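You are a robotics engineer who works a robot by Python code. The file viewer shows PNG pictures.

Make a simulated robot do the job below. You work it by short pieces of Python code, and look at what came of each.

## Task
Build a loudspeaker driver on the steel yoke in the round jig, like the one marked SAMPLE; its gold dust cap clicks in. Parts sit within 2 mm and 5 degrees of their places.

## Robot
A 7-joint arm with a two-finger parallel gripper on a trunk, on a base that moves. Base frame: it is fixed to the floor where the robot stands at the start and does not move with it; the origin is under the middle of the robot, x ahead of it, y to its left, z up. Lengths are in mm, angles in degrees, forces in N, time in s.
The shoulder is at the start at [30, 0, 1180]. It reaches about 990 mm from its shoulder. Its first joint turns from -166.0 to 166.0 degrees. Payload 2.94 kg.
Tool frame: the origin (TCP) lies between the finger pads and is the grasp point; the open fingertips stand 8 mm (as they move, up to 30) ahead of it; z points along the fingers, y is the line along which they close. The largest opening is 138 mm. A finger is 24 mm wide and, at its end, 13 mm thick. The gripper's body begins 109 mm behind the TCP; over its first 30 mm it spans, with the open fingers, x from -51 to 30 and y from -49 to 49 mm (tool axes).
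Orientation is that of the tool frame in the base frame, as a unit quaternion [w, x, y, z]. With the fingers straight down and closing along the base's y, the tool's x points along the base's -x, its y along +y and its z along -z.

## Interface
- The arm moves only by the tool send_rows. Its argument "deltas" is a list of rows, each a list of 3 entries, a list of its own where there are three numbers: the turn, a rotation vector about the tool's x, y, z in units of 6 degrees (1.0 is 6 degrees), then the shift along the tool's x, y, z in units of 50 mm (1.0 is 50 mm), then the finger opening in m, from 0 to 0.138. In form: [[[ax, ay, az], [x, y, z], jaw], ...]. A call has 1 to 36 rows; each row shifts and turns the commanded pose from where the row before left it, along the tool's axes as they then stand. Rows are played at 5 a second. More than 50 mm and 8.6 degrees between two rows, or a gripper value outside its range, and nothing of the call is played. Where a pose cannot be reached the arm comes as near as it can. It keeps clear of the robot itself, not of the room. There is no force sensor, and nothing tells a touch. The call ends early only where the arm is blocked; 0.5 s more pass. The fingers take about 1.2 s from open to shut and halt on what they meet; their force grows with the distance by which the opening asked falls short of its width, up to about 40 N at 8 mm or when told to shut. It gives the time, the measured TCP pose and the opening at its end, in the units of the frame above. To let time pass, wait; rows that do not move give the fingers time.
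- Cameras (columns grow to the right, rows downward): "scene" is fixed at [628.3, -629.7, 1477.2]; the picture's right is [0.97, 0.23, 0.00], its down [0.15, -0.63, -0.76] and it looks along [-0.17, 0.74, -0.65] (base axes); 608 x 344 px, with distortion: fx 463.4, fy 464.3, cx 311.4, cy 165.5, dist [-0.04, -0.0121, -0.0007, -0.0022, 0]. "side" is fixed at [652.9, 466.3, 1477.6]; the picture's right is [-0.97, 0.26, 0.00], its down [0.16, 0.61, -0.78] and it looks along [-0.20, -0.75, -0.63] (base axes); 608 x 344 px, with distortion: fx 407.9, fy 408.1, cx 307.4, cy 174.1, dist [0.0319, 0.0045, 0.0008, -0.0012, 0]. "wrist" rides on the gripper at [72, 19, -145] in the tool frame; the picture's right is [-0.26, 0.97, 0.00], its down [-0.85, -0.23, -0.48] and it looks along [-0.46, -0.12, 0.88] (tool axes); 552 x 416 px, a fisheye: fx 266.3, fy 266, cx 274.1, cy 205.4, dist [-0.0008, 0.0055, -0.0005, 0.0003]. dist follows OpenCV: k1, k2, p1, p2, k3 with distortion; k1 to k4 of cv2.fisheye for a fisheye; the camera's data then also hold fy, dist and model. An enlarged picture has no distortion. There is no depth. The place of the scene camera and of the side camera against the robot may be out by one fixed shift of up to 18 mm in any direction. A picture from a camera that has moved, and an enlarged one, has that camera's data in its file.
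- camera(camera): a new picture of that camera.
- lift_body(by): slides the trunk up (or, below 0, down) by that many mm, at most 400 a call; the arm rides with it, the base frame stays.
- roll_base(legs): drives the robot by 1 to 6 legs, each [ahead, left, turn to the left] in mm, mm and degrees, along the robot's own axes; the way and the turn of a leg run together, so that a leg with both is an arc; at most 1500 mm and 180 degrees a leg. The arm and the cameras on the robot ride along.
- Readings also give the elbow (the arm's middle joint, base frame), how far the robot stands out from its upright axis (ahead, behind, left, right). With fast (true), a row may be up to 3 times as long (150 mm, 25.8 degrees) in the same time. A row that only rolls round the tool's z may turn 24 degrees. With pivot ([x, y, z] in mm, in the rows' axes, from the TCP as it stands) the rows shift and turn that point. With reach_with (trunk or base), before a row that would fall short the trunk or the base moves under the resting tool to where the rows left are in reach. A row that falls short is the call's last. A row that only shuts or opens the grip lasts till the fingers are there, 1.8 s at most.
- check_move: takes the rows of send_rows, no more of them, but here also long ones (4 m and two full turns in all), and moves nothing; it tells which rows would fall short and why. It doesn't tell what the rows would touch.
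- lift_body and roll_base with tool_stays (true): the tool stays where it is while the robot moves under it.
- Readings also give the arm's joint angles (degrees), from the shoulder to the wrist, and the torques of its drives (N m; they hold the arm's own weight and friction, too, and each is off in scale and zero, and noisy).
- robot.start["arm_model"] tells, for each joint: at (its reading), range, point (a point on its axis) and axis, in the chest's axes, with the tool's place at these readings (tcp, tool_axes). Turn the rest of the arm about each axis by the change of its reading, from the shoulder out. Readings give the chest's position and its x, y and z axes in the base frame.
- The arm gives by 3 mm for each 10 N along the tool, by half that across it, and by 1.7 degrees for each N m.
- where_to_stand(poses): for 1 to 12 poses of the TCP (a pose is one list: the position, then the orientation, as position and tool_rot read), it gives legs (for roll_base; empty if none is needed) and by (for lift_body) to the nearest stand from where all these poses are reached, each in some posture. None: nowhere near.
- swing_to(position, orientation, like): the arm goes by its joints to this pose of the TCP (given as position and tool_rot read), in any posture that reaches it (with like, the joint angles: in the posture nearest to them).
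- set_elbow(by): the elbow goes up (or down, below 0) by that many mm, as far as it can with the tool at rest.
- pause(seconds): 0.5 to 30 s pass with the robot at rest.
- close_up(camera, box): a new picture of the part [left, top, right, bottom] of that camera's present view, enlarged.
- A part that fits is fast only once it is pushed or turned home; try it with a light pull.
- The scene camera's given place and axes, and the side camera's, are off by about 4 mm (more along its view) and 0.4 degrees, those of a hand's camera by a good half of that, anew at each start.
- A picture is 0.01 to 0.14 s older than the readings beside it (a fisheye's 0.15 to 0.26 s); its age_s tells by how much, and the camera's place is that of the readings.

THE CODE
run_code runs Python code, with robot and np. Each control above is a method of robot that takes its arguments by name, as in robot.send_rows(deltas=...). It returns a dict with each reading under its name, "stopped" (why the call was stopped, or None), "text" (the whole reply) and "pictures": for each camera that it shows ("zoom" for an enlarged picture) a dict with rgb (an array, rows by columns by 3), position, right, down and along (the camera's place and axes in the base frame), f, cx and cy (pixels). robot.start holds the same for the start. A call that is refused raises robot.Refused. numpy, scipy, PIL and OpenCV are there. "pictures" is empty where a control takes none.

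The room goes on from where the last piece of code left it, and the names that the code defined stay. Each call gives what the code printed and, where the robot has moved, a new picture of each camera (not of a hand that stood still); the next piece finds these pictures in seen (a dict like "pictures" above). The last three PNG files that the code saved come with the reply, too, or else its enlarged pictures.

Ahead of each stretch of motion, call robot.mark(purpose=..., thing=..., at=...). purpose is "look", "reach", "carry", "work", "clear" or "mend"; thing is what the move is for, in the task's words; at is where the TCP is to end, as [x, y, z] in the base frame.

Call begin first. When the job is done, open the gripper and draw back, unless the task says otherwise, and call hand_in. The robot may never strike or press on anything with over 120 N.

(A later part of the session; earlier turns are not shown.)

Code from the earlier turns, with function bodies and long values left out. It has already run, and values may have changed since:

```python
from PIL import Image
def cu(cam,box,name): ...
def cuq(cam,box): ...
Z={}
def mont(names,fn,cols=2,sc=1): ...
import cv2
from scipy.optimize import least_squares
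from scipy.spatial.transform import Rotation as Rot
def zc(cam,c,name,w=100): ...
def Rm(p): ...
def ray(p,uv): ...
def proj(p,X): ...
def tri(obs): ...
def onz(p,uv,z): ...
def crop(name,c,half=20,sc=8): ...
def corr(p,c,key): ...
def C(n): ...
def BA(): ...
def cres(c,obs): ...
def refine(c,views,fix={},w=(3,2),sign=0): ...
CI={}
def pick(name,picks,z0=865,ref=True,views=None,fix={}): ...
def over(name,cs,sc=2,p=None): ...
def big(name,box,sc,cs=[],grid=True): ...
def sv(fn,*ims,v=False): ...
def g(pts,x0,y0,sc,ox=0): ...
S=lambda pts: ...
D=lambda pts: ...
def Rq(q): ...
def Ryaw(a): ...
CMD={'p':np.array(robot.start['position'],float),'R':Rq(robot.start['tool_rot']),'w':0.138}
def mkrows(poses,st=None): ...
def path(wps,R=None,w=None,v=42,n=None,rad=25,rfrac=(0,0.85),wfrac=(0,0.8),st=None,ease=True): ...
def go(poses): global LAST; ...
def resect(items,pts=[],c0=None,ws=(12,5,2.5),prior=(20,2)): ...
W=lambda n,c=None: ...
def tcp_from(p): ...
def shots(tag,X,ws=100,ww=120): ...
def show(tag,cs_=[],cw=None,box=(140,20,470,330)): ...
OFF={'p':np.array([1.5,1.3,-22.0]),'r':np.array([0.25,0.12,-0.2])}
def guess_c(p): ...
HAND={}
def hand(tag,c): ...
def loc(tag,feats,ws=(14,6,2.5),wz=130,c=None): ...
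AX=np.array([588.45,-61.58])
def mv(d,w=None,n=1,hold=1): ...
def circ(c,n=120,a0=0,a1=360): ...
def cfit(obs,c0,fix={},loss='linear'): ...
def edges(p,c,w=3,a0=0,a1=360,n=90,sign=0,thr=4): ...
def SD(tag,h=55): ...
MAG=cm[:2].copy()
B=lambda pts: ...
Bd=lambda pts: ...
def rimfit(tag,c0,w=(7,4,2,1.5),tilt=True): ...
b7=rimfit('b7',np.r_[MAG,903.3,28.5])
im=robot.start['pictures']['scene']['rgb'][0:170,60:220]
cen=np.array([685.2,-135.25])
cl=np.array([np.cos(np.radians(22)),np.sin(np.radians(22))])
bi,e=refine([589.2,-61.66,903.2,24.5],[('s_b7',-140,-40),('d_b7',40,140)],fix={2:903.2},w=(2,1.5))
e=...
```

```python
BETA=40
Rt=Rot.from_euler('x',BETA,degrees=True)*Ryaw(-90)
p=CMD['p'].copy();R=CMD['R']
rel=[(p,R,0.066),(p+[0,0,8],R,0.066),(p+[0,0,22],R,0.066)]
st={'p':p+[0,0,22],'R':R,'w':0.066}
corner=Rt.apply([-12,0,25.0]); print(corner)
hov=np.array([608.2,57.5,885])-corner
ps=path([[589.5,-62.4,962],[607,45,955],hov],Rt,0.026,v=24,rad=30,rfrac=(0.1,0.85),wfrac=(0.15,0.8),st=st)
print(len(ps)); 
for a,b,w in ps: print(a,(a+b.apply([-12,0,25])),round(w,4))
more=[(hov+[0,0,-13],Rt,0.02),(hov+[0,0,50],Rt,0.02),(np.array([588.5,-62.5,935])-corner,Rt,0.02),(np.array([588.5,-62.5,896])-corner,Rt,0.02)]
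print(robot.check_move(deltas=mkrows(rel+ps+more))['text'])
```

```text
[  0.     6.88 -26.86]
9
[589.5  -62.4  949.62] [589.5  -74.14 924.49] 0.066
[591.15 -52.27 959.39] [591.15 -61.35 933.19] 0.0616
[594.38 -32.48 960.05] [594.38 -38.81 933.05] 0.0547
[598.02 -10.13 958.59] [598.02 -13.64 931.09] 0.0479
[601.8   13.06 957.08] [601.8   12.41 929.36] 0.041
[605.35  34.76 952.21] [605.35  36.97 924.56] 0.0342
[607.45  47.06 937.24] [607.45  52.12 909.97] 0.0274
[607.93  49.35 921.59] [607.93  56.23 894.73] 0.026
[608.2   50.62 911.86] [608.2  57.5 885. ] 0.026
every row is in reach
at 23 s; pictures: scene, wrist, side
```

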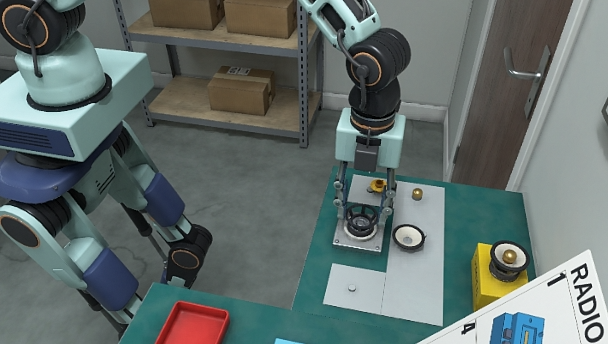

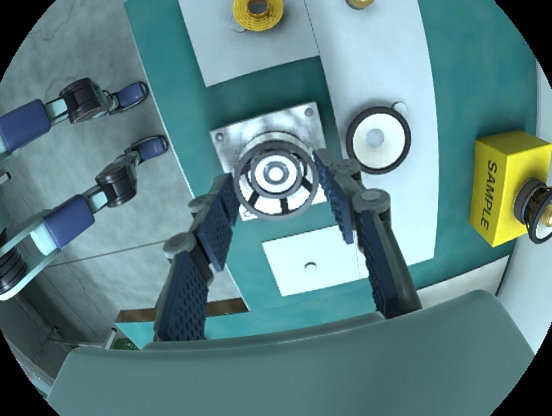

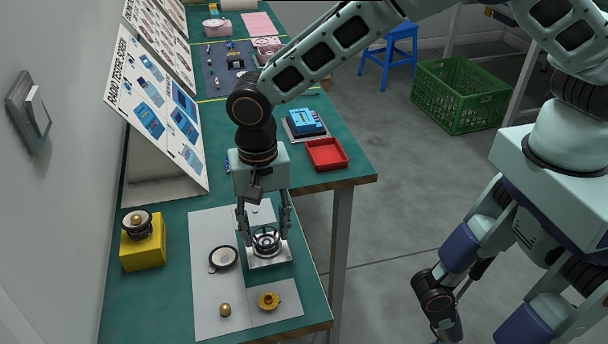

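```python
robot.mark(purpose='clear',thing='basket',at=list(map(float,p+[0,0,26])))
r=go([(p,R,0.066),(p+[0,0,6],R,0.066),(p+[0,0,16],R,0.066),(p+[0,0,26],R,0.066)])
shots('b8',[*AX,895],ww=170)
b8=rimfit('b8',np.r_[588.8,-61.6,903.2,28.5],w=(4,2,1.5))
for nm in('seat_o','seat_i','hole'):
    cc,e=refine(CI['B'+nm],[('s_b8',20,160),('d_b8',-160,-20)],w=(3,2,1.5)); print(nm,cc,e); CI['B'+nm]=cc
CI['Brim']=b8[:4].copy()
print('pole',refine(CI['pole_t'],['s_b8','d_b8'],w=(2,1.5)),refine(CI['pole_t'],['s_jig','d_jig'],w=(2,1.5)))
zc('scene',(398,190),'s_coil2');zc('side',(250,304),'d_coil2')
print('coil',refine(CI['spid'],['s_coil2','d_coil2']))
show('b8',[b8,'Bseat_o','Bhole'],guess_c(Z['wf_b8']))
```

```text
rows 4 stopped None cmd [589.5 -62.4 943.8] pos [591.4, -61.7, 944.4] err [1.9 0.7 0.6] rot err [-0.08  0.08 -0.16] w 66.6 t 24.0
  J [-10.5, 46.8, -25.3, 85.9, 22.9, 52.7, 68.4] T [0.68, -19.77, -3.67, -6.97, -0.02, 0.13, 0.09] chest [-0.4, -0.2, 1180.1]
tcp now [591.41 -60.52 942.81] minus cmd [ 1.91  1.88 -0.99] [ 0.05  0.2  -0.03]
rim flat [588.98 -61.78 902.98  28.5 ] 0.13 tilt fit [588.94 -61.82 902.92  28.5    0.05  -0.06] 0.1 off magnet [ 0.69 -0.42]
seat_o [589.   -61.77 888.89  18.52] 0.12841801046437734
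seat_i [588.98 -61.8  888.89  14.98] 0.12032964922883582
hole [589.   -61.77 883.84   9.75] 0.11752584388715985
pole (array([588.51, -61.57, 883.83,   5.04]), np.float64(0.3136855003216692)) (array([588.55, -61.27, 883.72,   4.96]), np.float64(0.2283379790315091))
coil (array([608.54,  58.42, 869.14,  17.52]), np.float64(0.10722371575254208))
at 24 s; pictures: scene, wrist, side, a.png, b.png
```

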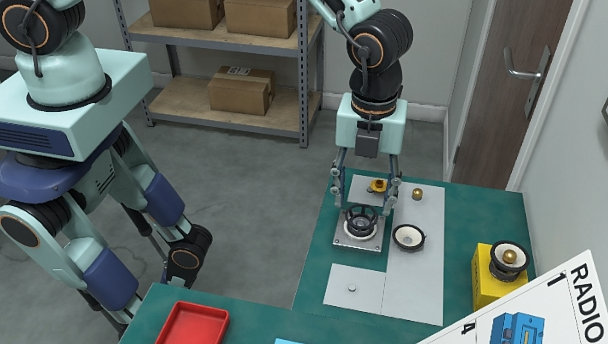

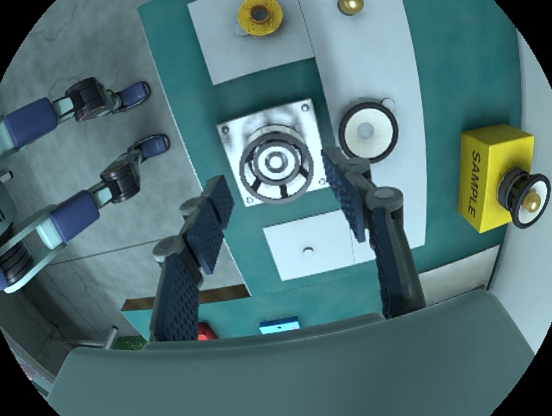

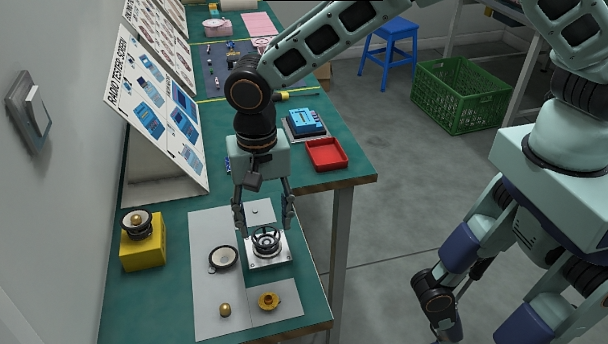

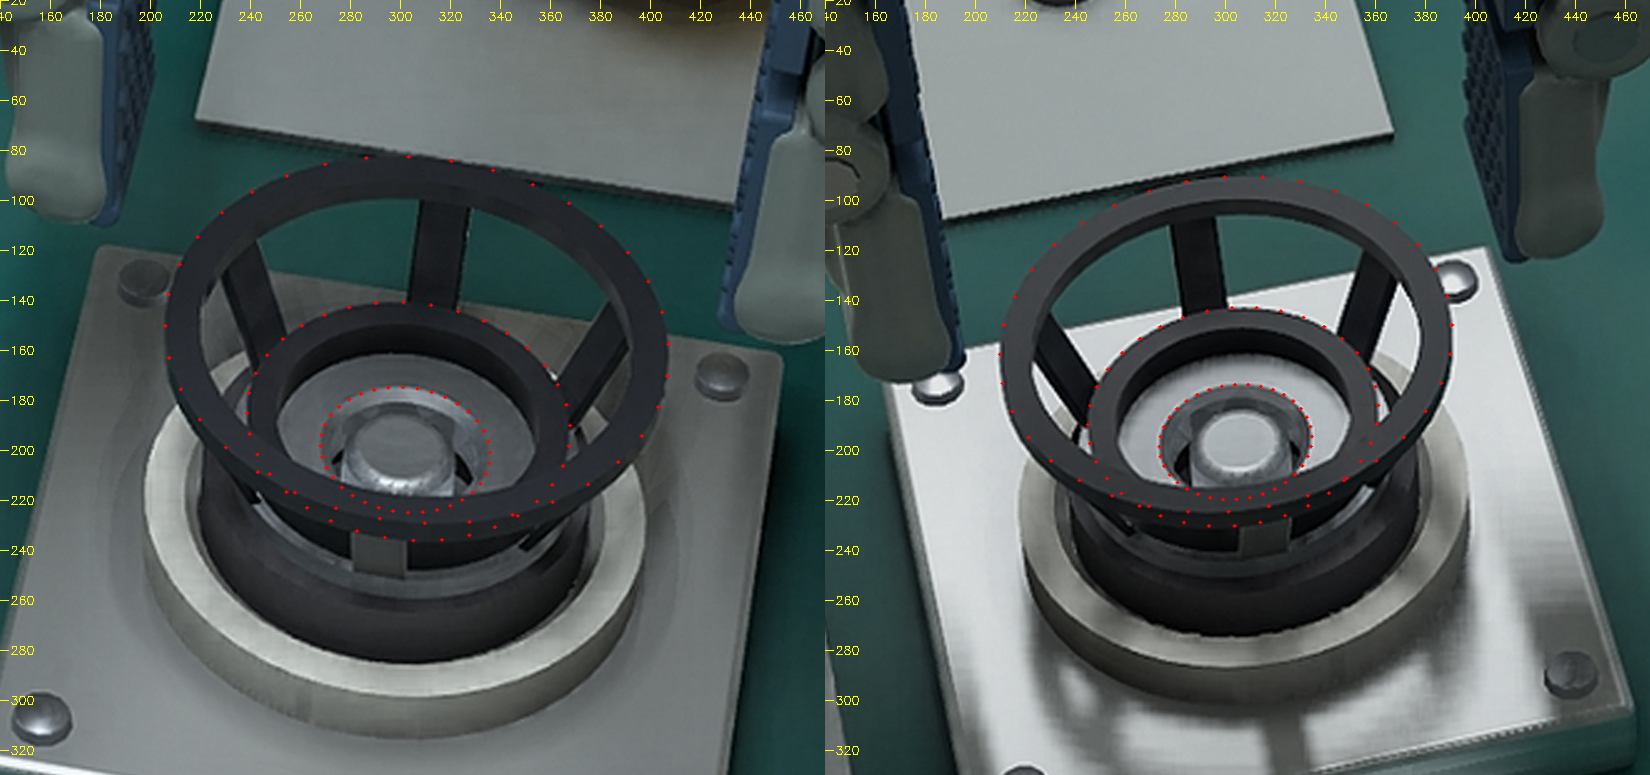

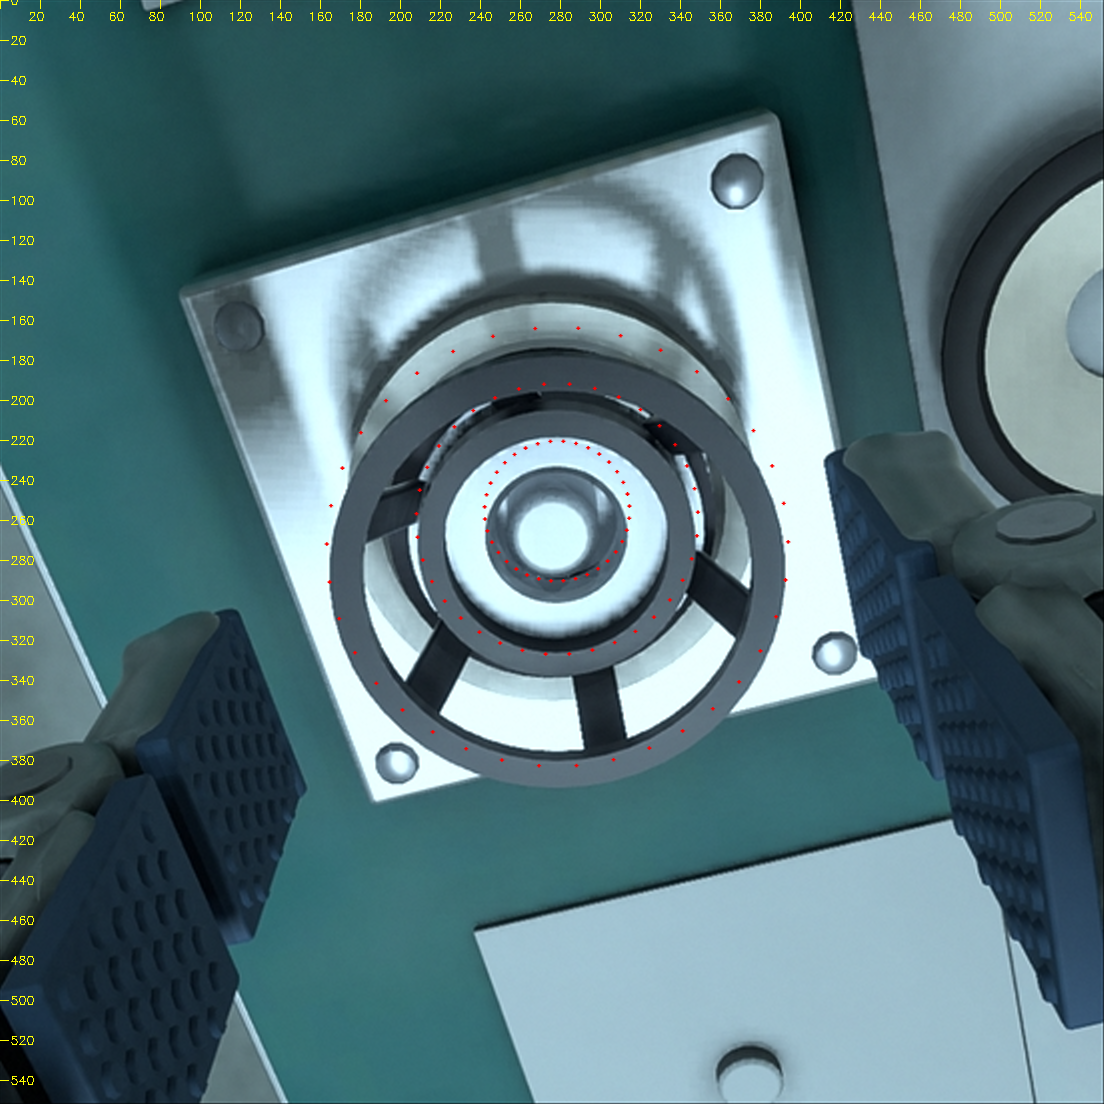

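```python
hov=np.array([608.3,57.3,888])-corner
robot.mark(purpose='reach',thing='voice coil with its yellow spider',at=list(map(float,hov+[0,0,-16])))
ps=path([[590,-58,962],[607,45,955],hov],Rt,0.024,v=20,rad=30,rfrac=(0.05,0.8),wfrac=(0.1,0.8))
r=go(ps+[ps[-1]]*2)
OFF['p']=np.array([0,0,0])+Rt.apply([0,0,22.3]); OFF['r']=np.zeros(3)
shots('c1',[608.3,58.4,878],ww=130)
print('coil',refine(CI['spid'],[('d_c1',30,150)],fix={2:869.15,3:17.52}))
show('c1',['spid','form'],guess_c(Z['wf_c1']))
```

```text
rows 12 stopped None cmd [608.3   50.42 914.86] pos [609.0, 52.0, 915.8] err [0.7  1.58 0.94] rot err [-0.05 -0.09 -0.46] w 23.5 t 26.6
  J [8.9, 56.9, -5.1, 78.4, 49.2, 65.1, 48.4] T [0.19, -22.73, -0.6, -6.27, 0.79, 0.72, 0.11] chest [-0.6, -0.2, 1179.4]
tcp now [608.21  52.14 917.01] minus cmd [-0.09  1.72  2.15] [ 0.1  -0.22 -0.21]
coil (array([608.56,  58.48, 869.15,  17.52]), np.float64(0.09098609186513999))
at 27 s; pictures: scene, wrist, side, a.png, b.png
```

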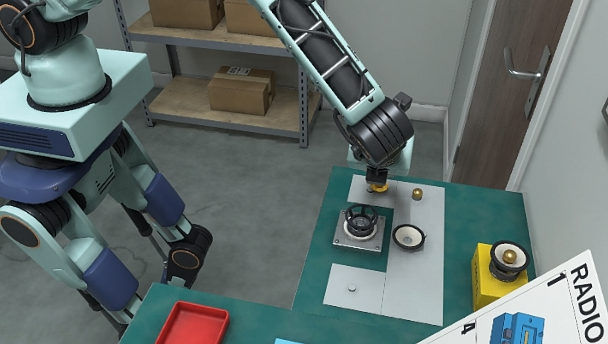

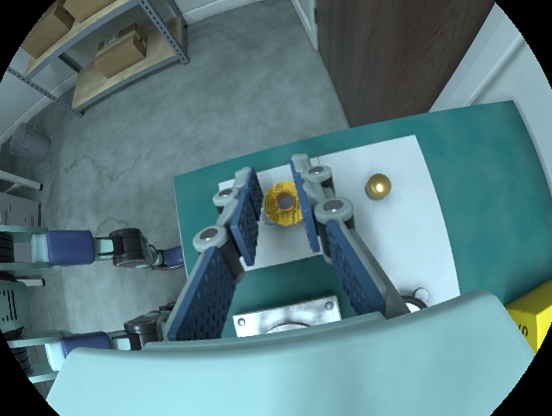

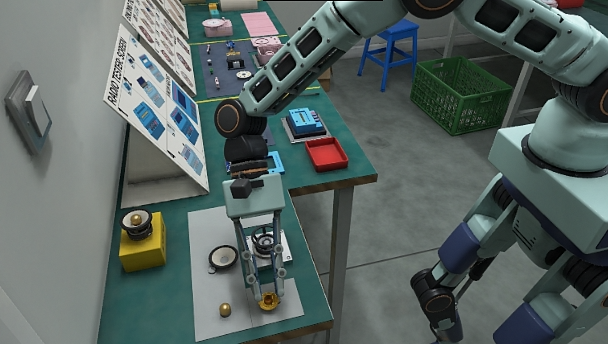

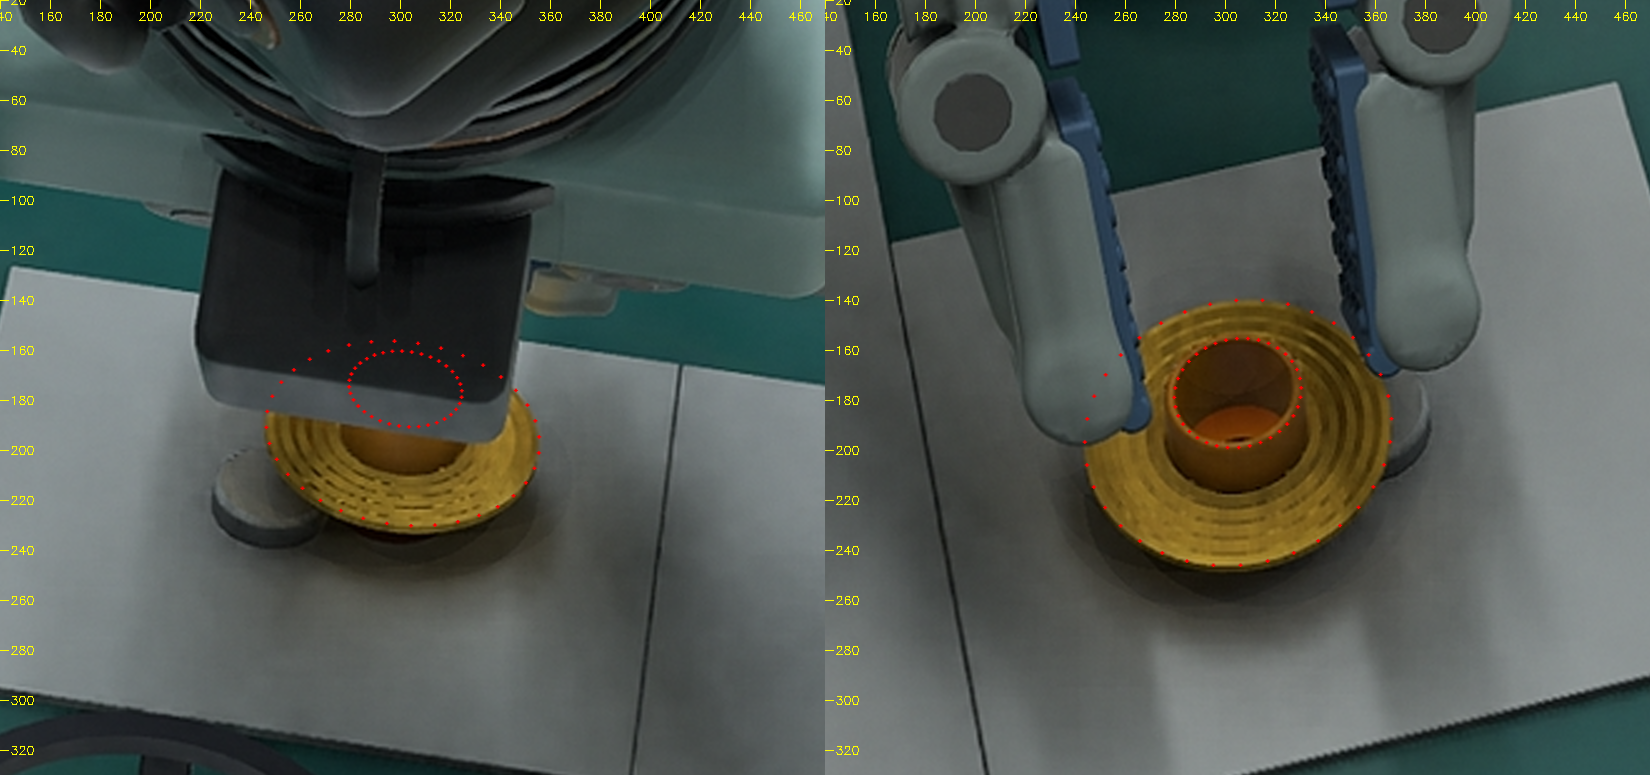

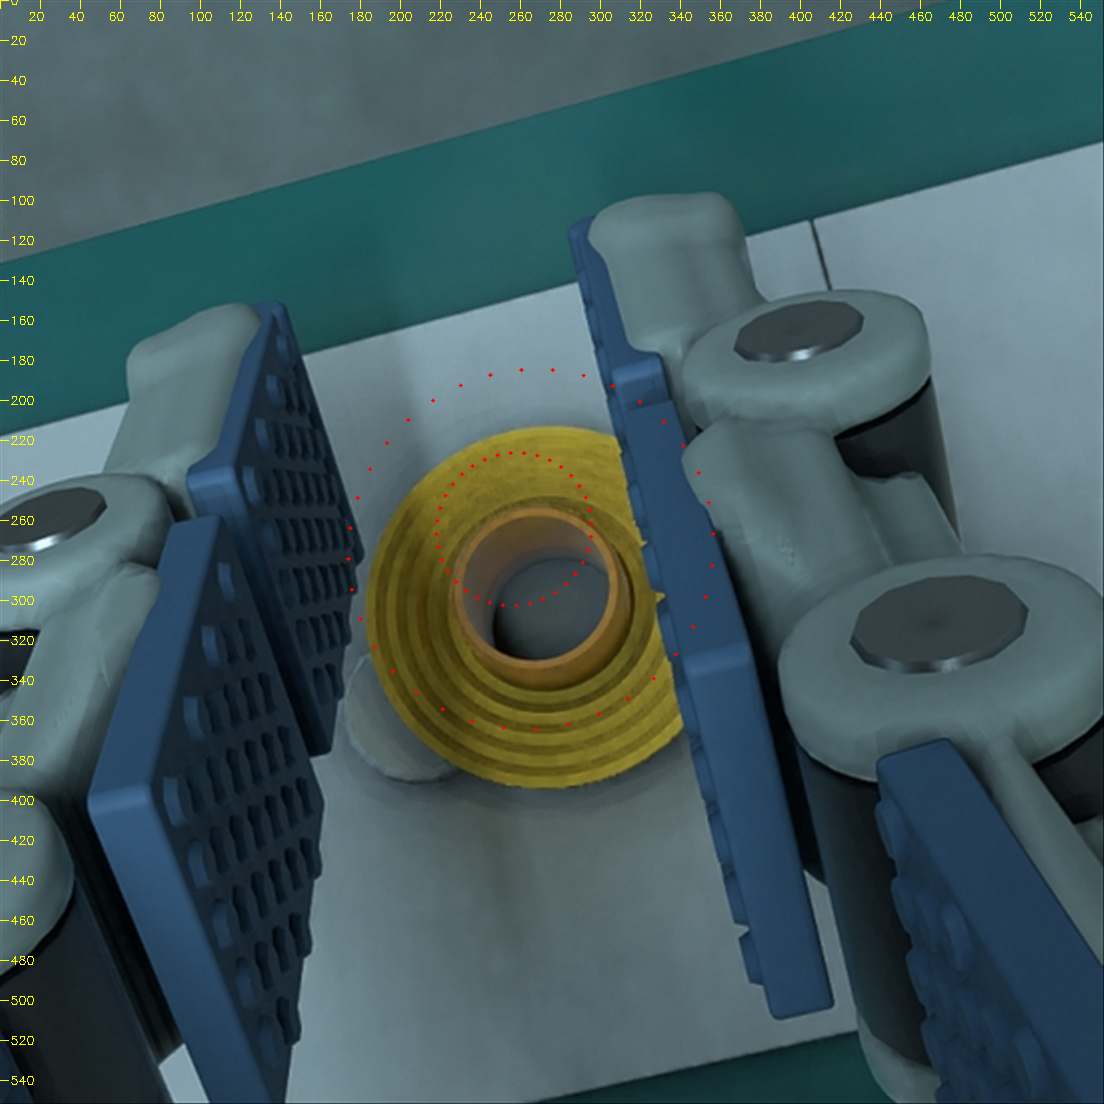

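```python
zc('wrist',(285,315),'w_c1_jig',130); zc('wrist',(385,165),'w_c1_cap',130); zc('wrist',(250,255),'w_c1_mat',130)
sv('a.png',*[big(Z[n],(0,0,552,552),1.2) for n in('w_c1_jig','w_c1_cap')])
OFF['p']=OFF['p']+[-2,6,1]
c=guess_c(Z['wf_c1'])
for n,X in(('w_c1_jig',[553.3,-26.5,867.9]),('w_c1_jig',[623.4,-26.4,867.6]),('w_c1_cap',[735.9,94,856.7]),('w_c1',[642.7,93.5,856.7])): print(n,proj(W(n,c),X))
sv('b.png',big(W('w_c1',c),(0,0,552,552),2,['spid','form']))
```

```text
w_c1_jig [[104.11 279.28]]
w_c1_jig [[447.33 215.67]]
w_c1_cap [[377.21 179.24]]
w_c1 [[414.86 110.27]]
at 27 s; pictures: a.png, b.png
```

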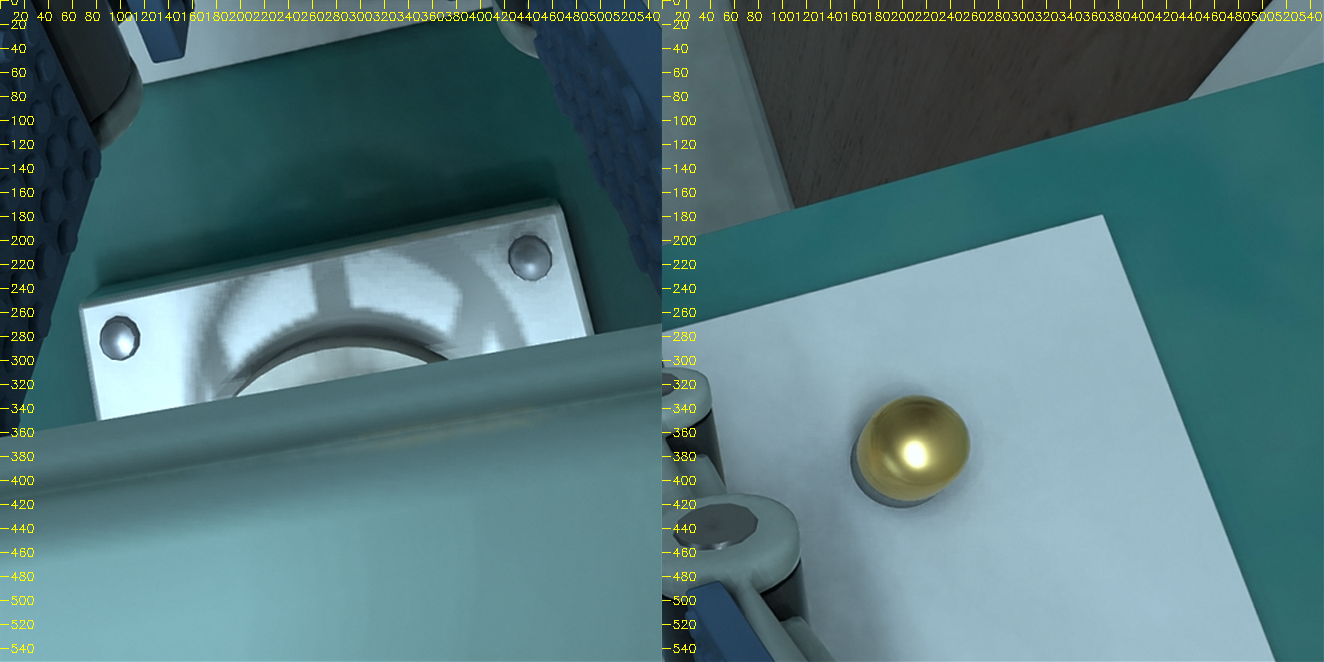

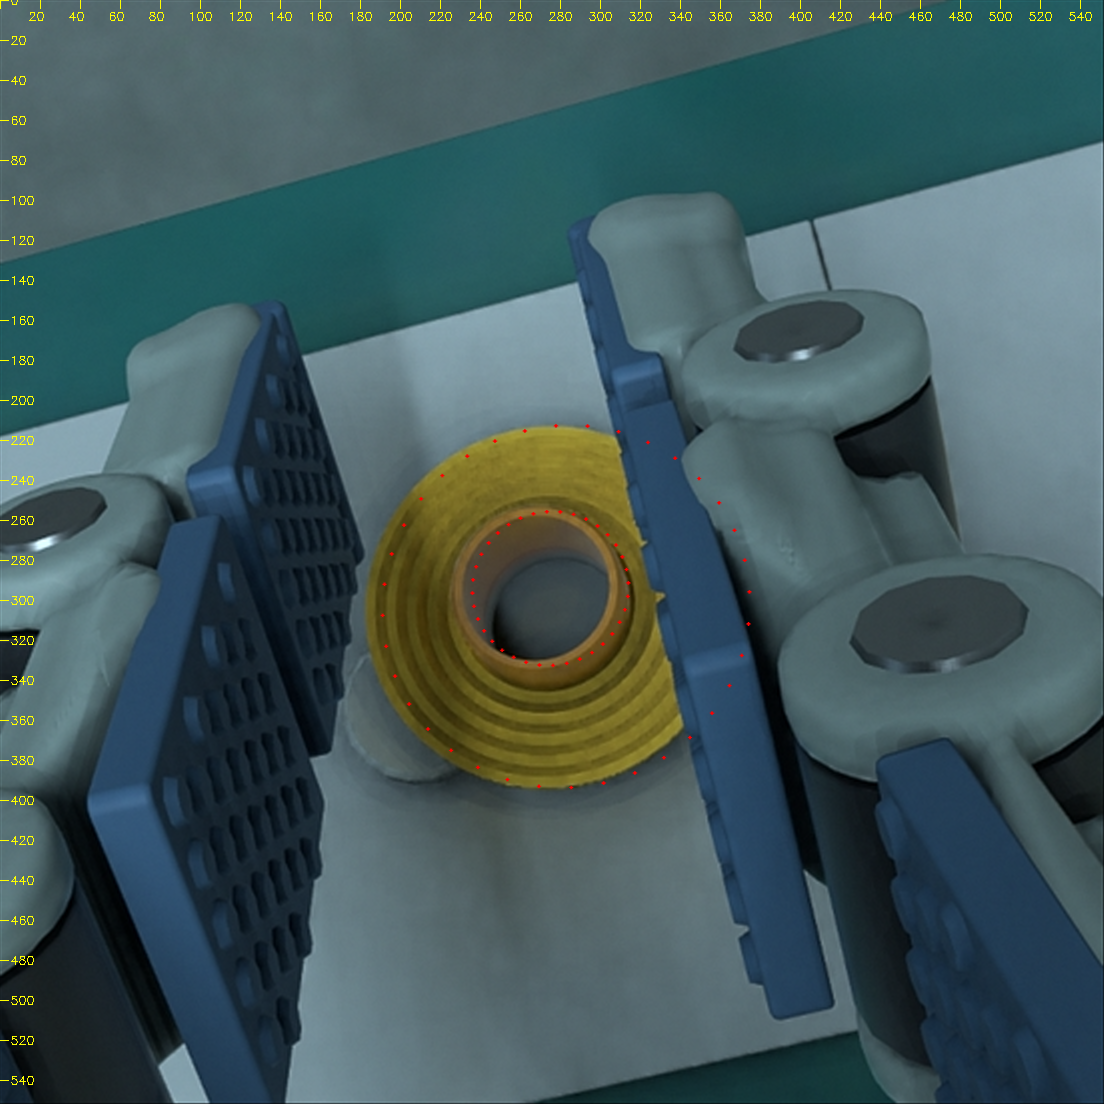

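```python
pts=[('w_c1_jig',[553.3,-26.5,867.9],(119/1.2,338/1.2)),('w_c1_jig',[623.4,-26.4,867.6],(530/1.2,258/1.2)),('w_c1_cap',[735.9,94,856.7],((1103-662)/1.2,215/1.2)),('w_c1',[642.7,93.5,856.7],(406,109.5)),('w_c1',CI['spid'][:3],(274,303.5))]
c0=least_squares(lambda x:np.concatenate([proj(corr(Z[n],x,'w'),X)[0]-uv for n,X,uv in pts]+[(x-c)[:3]/4,(x-c)[3:]/0.3]),c).x; print(c0)
c=resect([('w_c1','spid',70,300),('w_c1_jig','jig_o',65,115)],pts[:4],c0,ws=(3,2),prior=(3,0.2)); hand('c1',c)
wt=W('w_c1',c); d=C('d_c1')
A=tri([(wt,(141,151)),(d,g([(1373,374)],140,20,2.5,825)[0])]); Bq=tri([(wt,(284,114)),(d,g([(1149,428)],140,20,2.5,825)[0])])
print('upper corners',A,Bq)
t,Rh=HAND['c1']
for X in(A[0],Bq[0]): print('in hand',Rh.inv().apply(X-t))
o,dd=ray(wt,(181,281)); xl=A[0][0]; X=o+dd*(xl-o[0])/dd[0]; print('lower corner by plane',X,Rh.inv().apply(X-t))
print('former',refine(CI['form'],[(wt,0,360),'d_c1'],w=(2,1.5),sign=1), refine(np.r_[CI['form'][:3],8.0],[(wt,20,200)],fix={2:876.6},w=(2,1.5),sign=-1))
sv('b.png',big(wt,(100,100,460,460),3,['spid','form']))
```

```text
[-3.6  -2.53  5.49  0.09 -0.13 -0.04]
resect [-3.71 -1.9   5.77 -0.05 -0.19 -0.03] med 0.12
tip60 centre [607.73  70.52 898.38] minus cmd [ -0.57  20.1  -16.49] rot [ 0.01 -0.34 -0.34]
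upper corners (array([595.6,  80.1, 905.6]), [0.1, 0.1]) (array([619.9,  80.1, 905.1]), [0.3, 0.3])
in hand [ 11.97 -12.15   0.52]
in hand [11.67 12.15  1.11]
lower corner by plane [595.6   60.79 892.09] [-11.51 -12.11  -1.55]
former (array([608.47,  58.47, 877.05,   6.76]), np.float64(0.14984417562341257)) (array([608.15,  58.33, 876.6 ,   7.83]), np.float64(0.14902456422554614))
at 27 s; pictures: b.png
```

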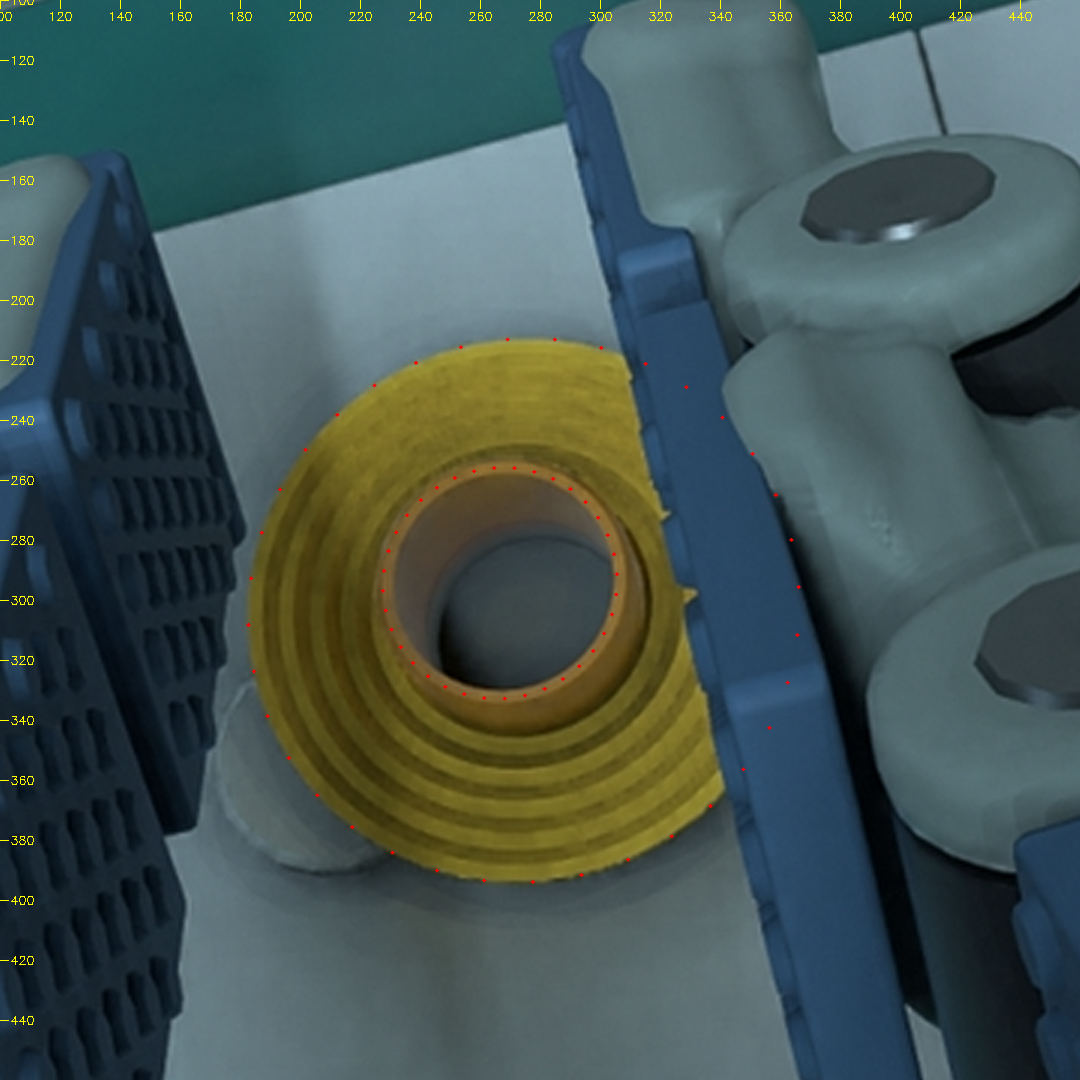

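```python
p=CMD['p']+[0.4,-3.3,0];R=CMD['R'];w=CMD['w']
r=go([(p+[0,0,-6],R,w),(p+[0,0,-13],R,w),(p+[0,0,-17.8],R,w),(p+[0,0,-17.8],R,w),(p+[0,0,-17.8],R,w)])
shots('c2',[608.3,58.4,873],ww=130)
CI['form']=np.array([608.45,58.45,876.9,6.8])
def ptloc(tag,P,circles,ws=(8,3,2)):
    """resect the wrist camera from circles only, starting at the commanded guess"""
    c=resect(circles,P,guess_c(Z['wf_'+tag]),ws=ws,prior=(2,0.15)); hand(tag,c); return c
zc('wrist',(285,315),'w_c2_jig',130); zc('wrist',(395,150),'w_c2_cap',150)
c=ptloc('c2',[],[('w_c2','spid',70,290),('w_c2_cap','stand_b',170,260),('w_c2_jig','jig_o',75,105)])
t,Rh=HAND['c2']; print('corner',t+Rh.apply([-12,0,0.6]))
wt=W('w_c2',c)
im=big('d_c2',(140,20,470,330),2.5,['spid','form'])
for sy in(-1,1):
    for sx in(-12,12):
        q=proj(C('d_c2'),t+Rh.apply([sx,sy*12.1,0.8]))[0]; cv2.circle(im,(int((q[0]-140)*2.5),int((q[1]-20)*2.5)),3,(0,255,0),-1)
sv('a.png',im,big(wt,(80,60,480,460),2,['spid','form']))
sv('b.png',big(W('w_c2_jig',c),(0,0,552,552),1.3,['jig_o']),big(W('w_c2_cap',c),(0,0,552,552),1.3,['stand_b']))
```

```text
rows 5 stopped None cmd [608.7   47.12 897.06] pos [610.3, 45.8, 897.9] err [ 1.6  -1.32  0.84] rot err [-0.05 -0.09 -0.46] w 23.5 t 27.7
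  J [9.5, 59.1, -4.9, 77.3, 49.4, 64.4, 47.4] T [0.37, -22.94, -0.53, -5.8, 0.82, 0.74, 0.04] chest [-0.6, -0.2, 1179.4]
tcp now [610.1   49.34 899.04] minus cmd [1.4  2.22 1.97] [ 0.01 -0.25 -0.33]
resect [-4.96 -0.55  4.93 -0.16 -0.38  0.08] med 0.09
tip60 centre [608.87  66.71 881.17] minus cmd [  0.17  19.59 -15.9 ] rot [ 0.   -0.6  -0.41]
corner [608.9   57.91 872.99]
at 28 s; pictures: scene, wrist, side, a.png, b.png
```

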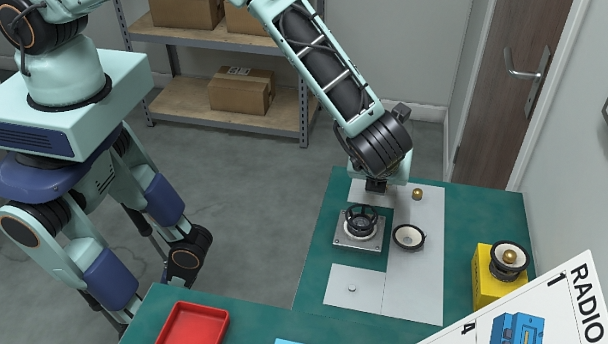

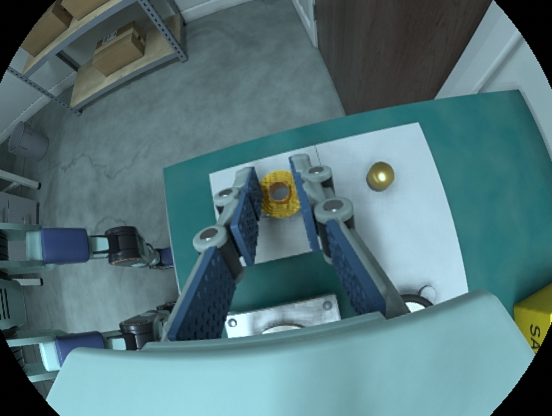

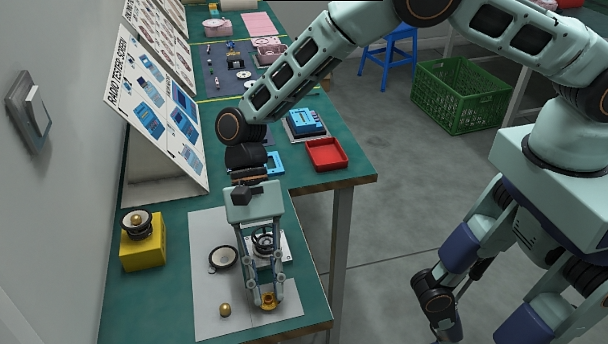

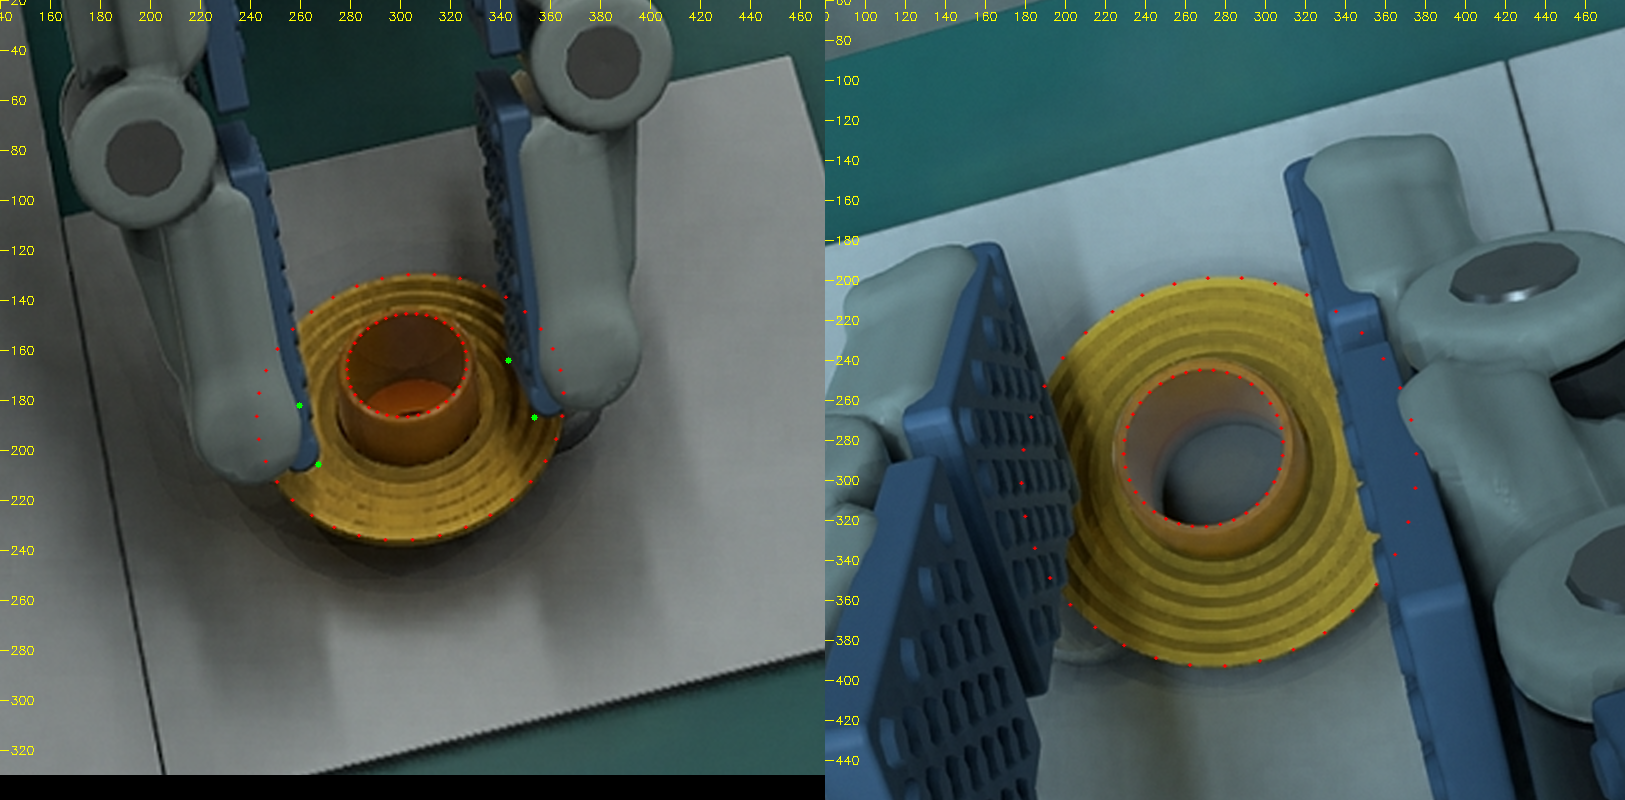

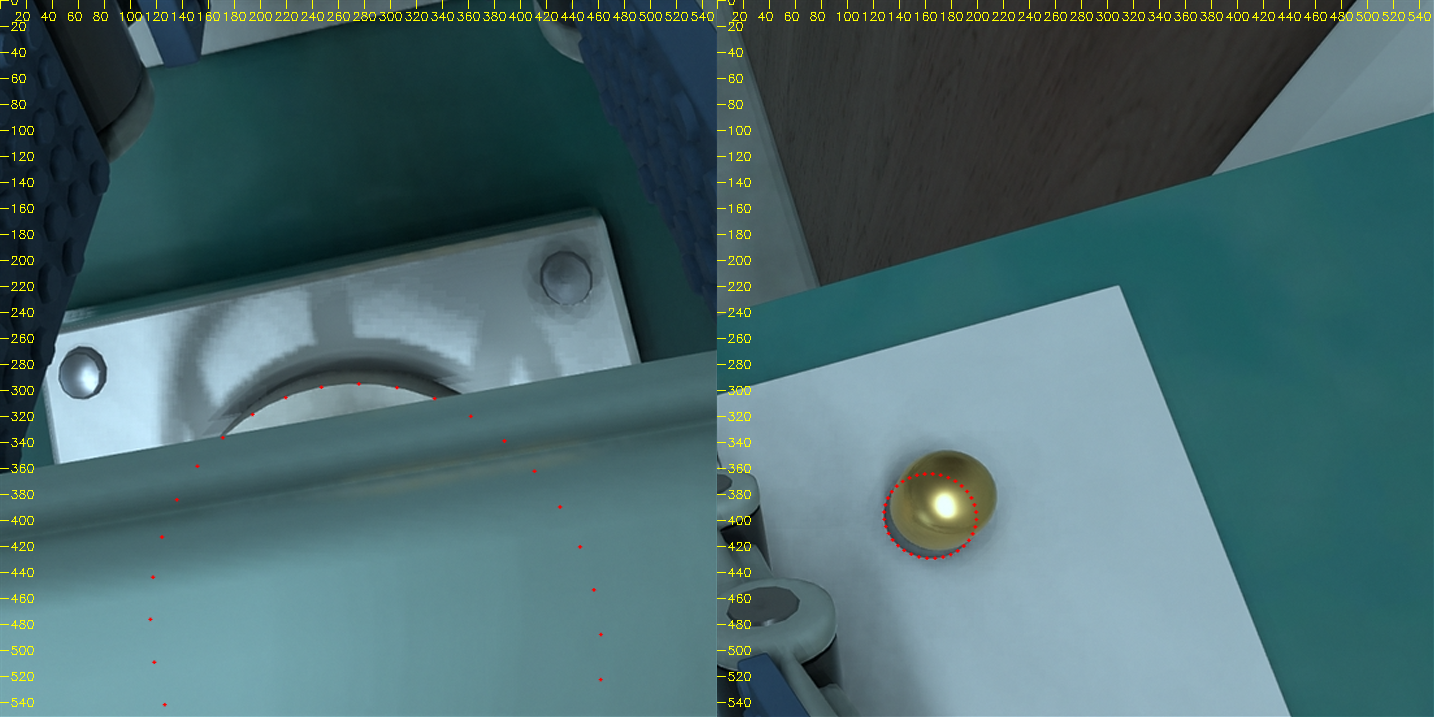

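```python
p=CMD['p']+[-0.2,0,-1.5];R=CMD['R']
r=go([(p,R,0.024),(p,R,0.024),(p,R,0.0115)])
shots('c3',[608.3,58.4,873],ww=130)
zc('wrist',(285,315),'w_c3_jig',130); zc('wrist',(395,150),'w_c3_cap',150)
c=ptloc('c3',[],[('w_c3','spid',70,110),('w_c3','spid',250,290),('w_c3_cap','stand_b',170,260),('w_c3_jig','jig_o',75,105)],ws=(6,3,2))
t,Rh=HAND['c3']; print('corner',t+Rh.apply([-12,0,0.3]))
wt=W('w_c3',c)
sp,e=refine(np.r_[CI['spid'],0,0],[(wt,60,120),(wt,240,300),('d_c3',40,140),('d_c3',235,305)],fix={3:17.52},w=(4,2)); print('spider',sp,e)
fo,e=refine(CI['form'],[(wt,0,360),'d_c3'],fix={3:6.8},w=(3,1.5),sign=1); print('former',fo,e)
sv('a.png',big('d_c3',(140,20,470,330),2.5,[sp,fo]),big(wt,(80,60,480,460),2,[sp,fo]))
```

```text
rows 3 stopped None cmd [608.5   47.12 895.56] pos [610.2, 46.5, 897.0] err [ 1.7  -0.62  1.44] rot err [-0.05 -0.09 -0.46] w 16.0 t 28.8
  J [9.5, 59.2, -4.9, 77.3, 49.4, 64.3, 47.4] T [0.64, -22.53, -0.44, -6.21, 0.79, 0.84, 0.04] chest [-0.5, -0.2, 1179.4]
tcp now [610.69  48.92 896.44] minus cmd [2.19 1.79 0.88] [ 0.01 -0.22 -0.3 ]
resect [-6.42 -1.27  3.47 -0.1  -0.51  0.08] med 0.15
tip60 centre [608.74  66.7  880.24] minus cmd [  0.24  19.57 -15.32] rot [-0.09 -0.68 -0.39]
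corner [608.77  57.68 872.31]
spider [608.75  58.42 868.86  17.52   1.68  -0.52] 0.21445770909239503
former [608.7   58.4  877.35   6.8 ] 0.170609049715417
at 29 s; pictures: scene, wrist, side, a.png
```

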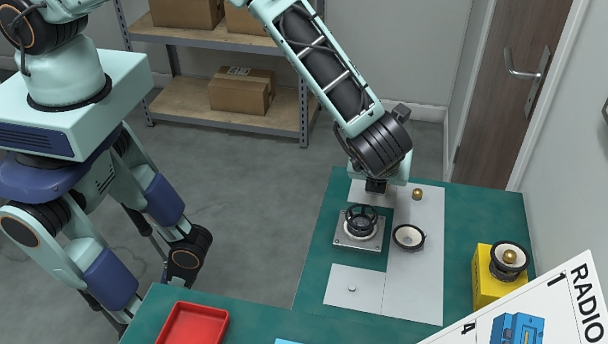

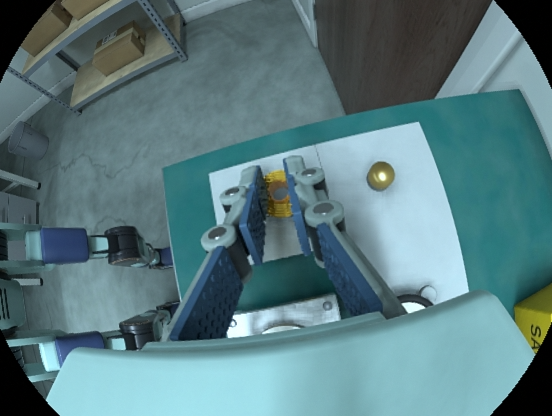

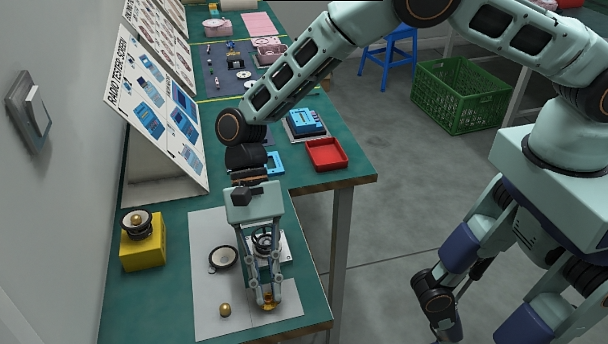

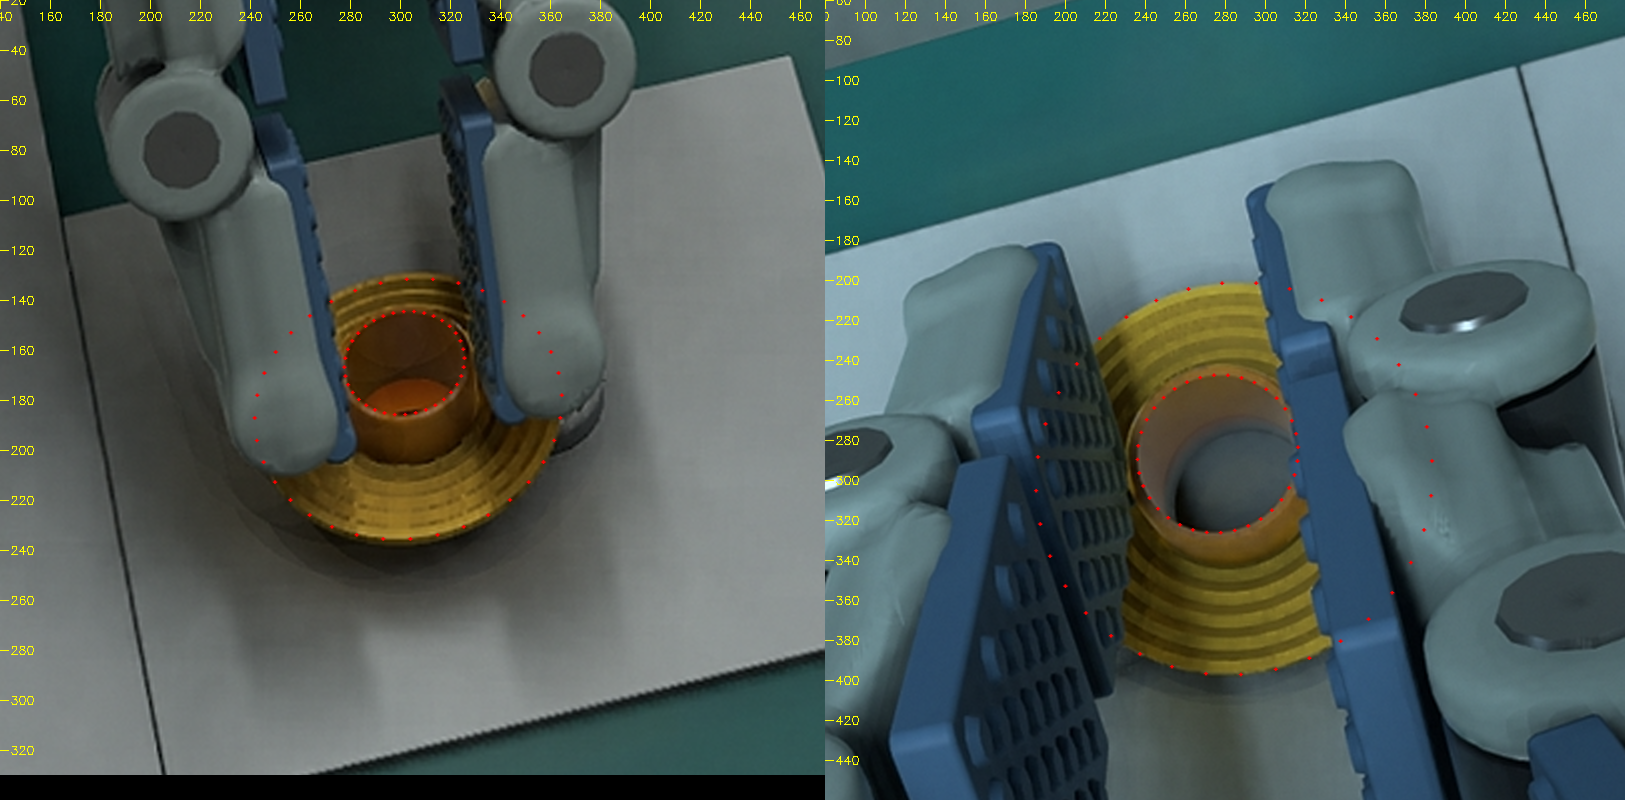

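```python
robot.mark(purpose='carry',thing='voice coil onto the pole',at=[589.0,-72.3,919.3])
ps=path([[608.5,47.1,958],[589.1,-72.3,958],[589.1,-72.3,927]],v=22,rad=22)
r=go(ps+[ps[-1]]*2)
shots('c4',[*AX,898],ww=170)
CI['Brim_i']=np.r_[CI['Brim'][:3],24.5]
c=guess_c(Z['wf_c4'])
top=np.r_[CMD['p']+[0.2,11.3,-18.5],6.8]; sp=np.r_[top[:2],top[2]-7.8,17.52]
sv('a.png',big('d_c4',(140,20,470,330),2.5,[sp,top,'Brim']),big(W('w_c4',c),(80,60,480,460),2,[sp,top,'Brim']))
```

```text
rows 14 stopped None cmd [589.1 -72.3 927. ] pos [588.9, -72.8, 928.0] err [-0.2 -0.5  1. ] rot err [-0.05 -0.09 -0.46] w 16.0 t 31.7
  J [19.4, 58.4, -7.6, 73.0, 44.5, 74.4, 43.5] T [0.19, -23.04, -0.78, -6.47, 0.87, 0.77, 0.08] chest [-0.5, -0.2, 1179.4]
tcp now [589.54 -70.28 927.65] minus cmd [0.44 2.02 0.65] [ 0.02 -0.23 -0.21]
at 32 s; pictures: scene, wrist, side, a.png
```

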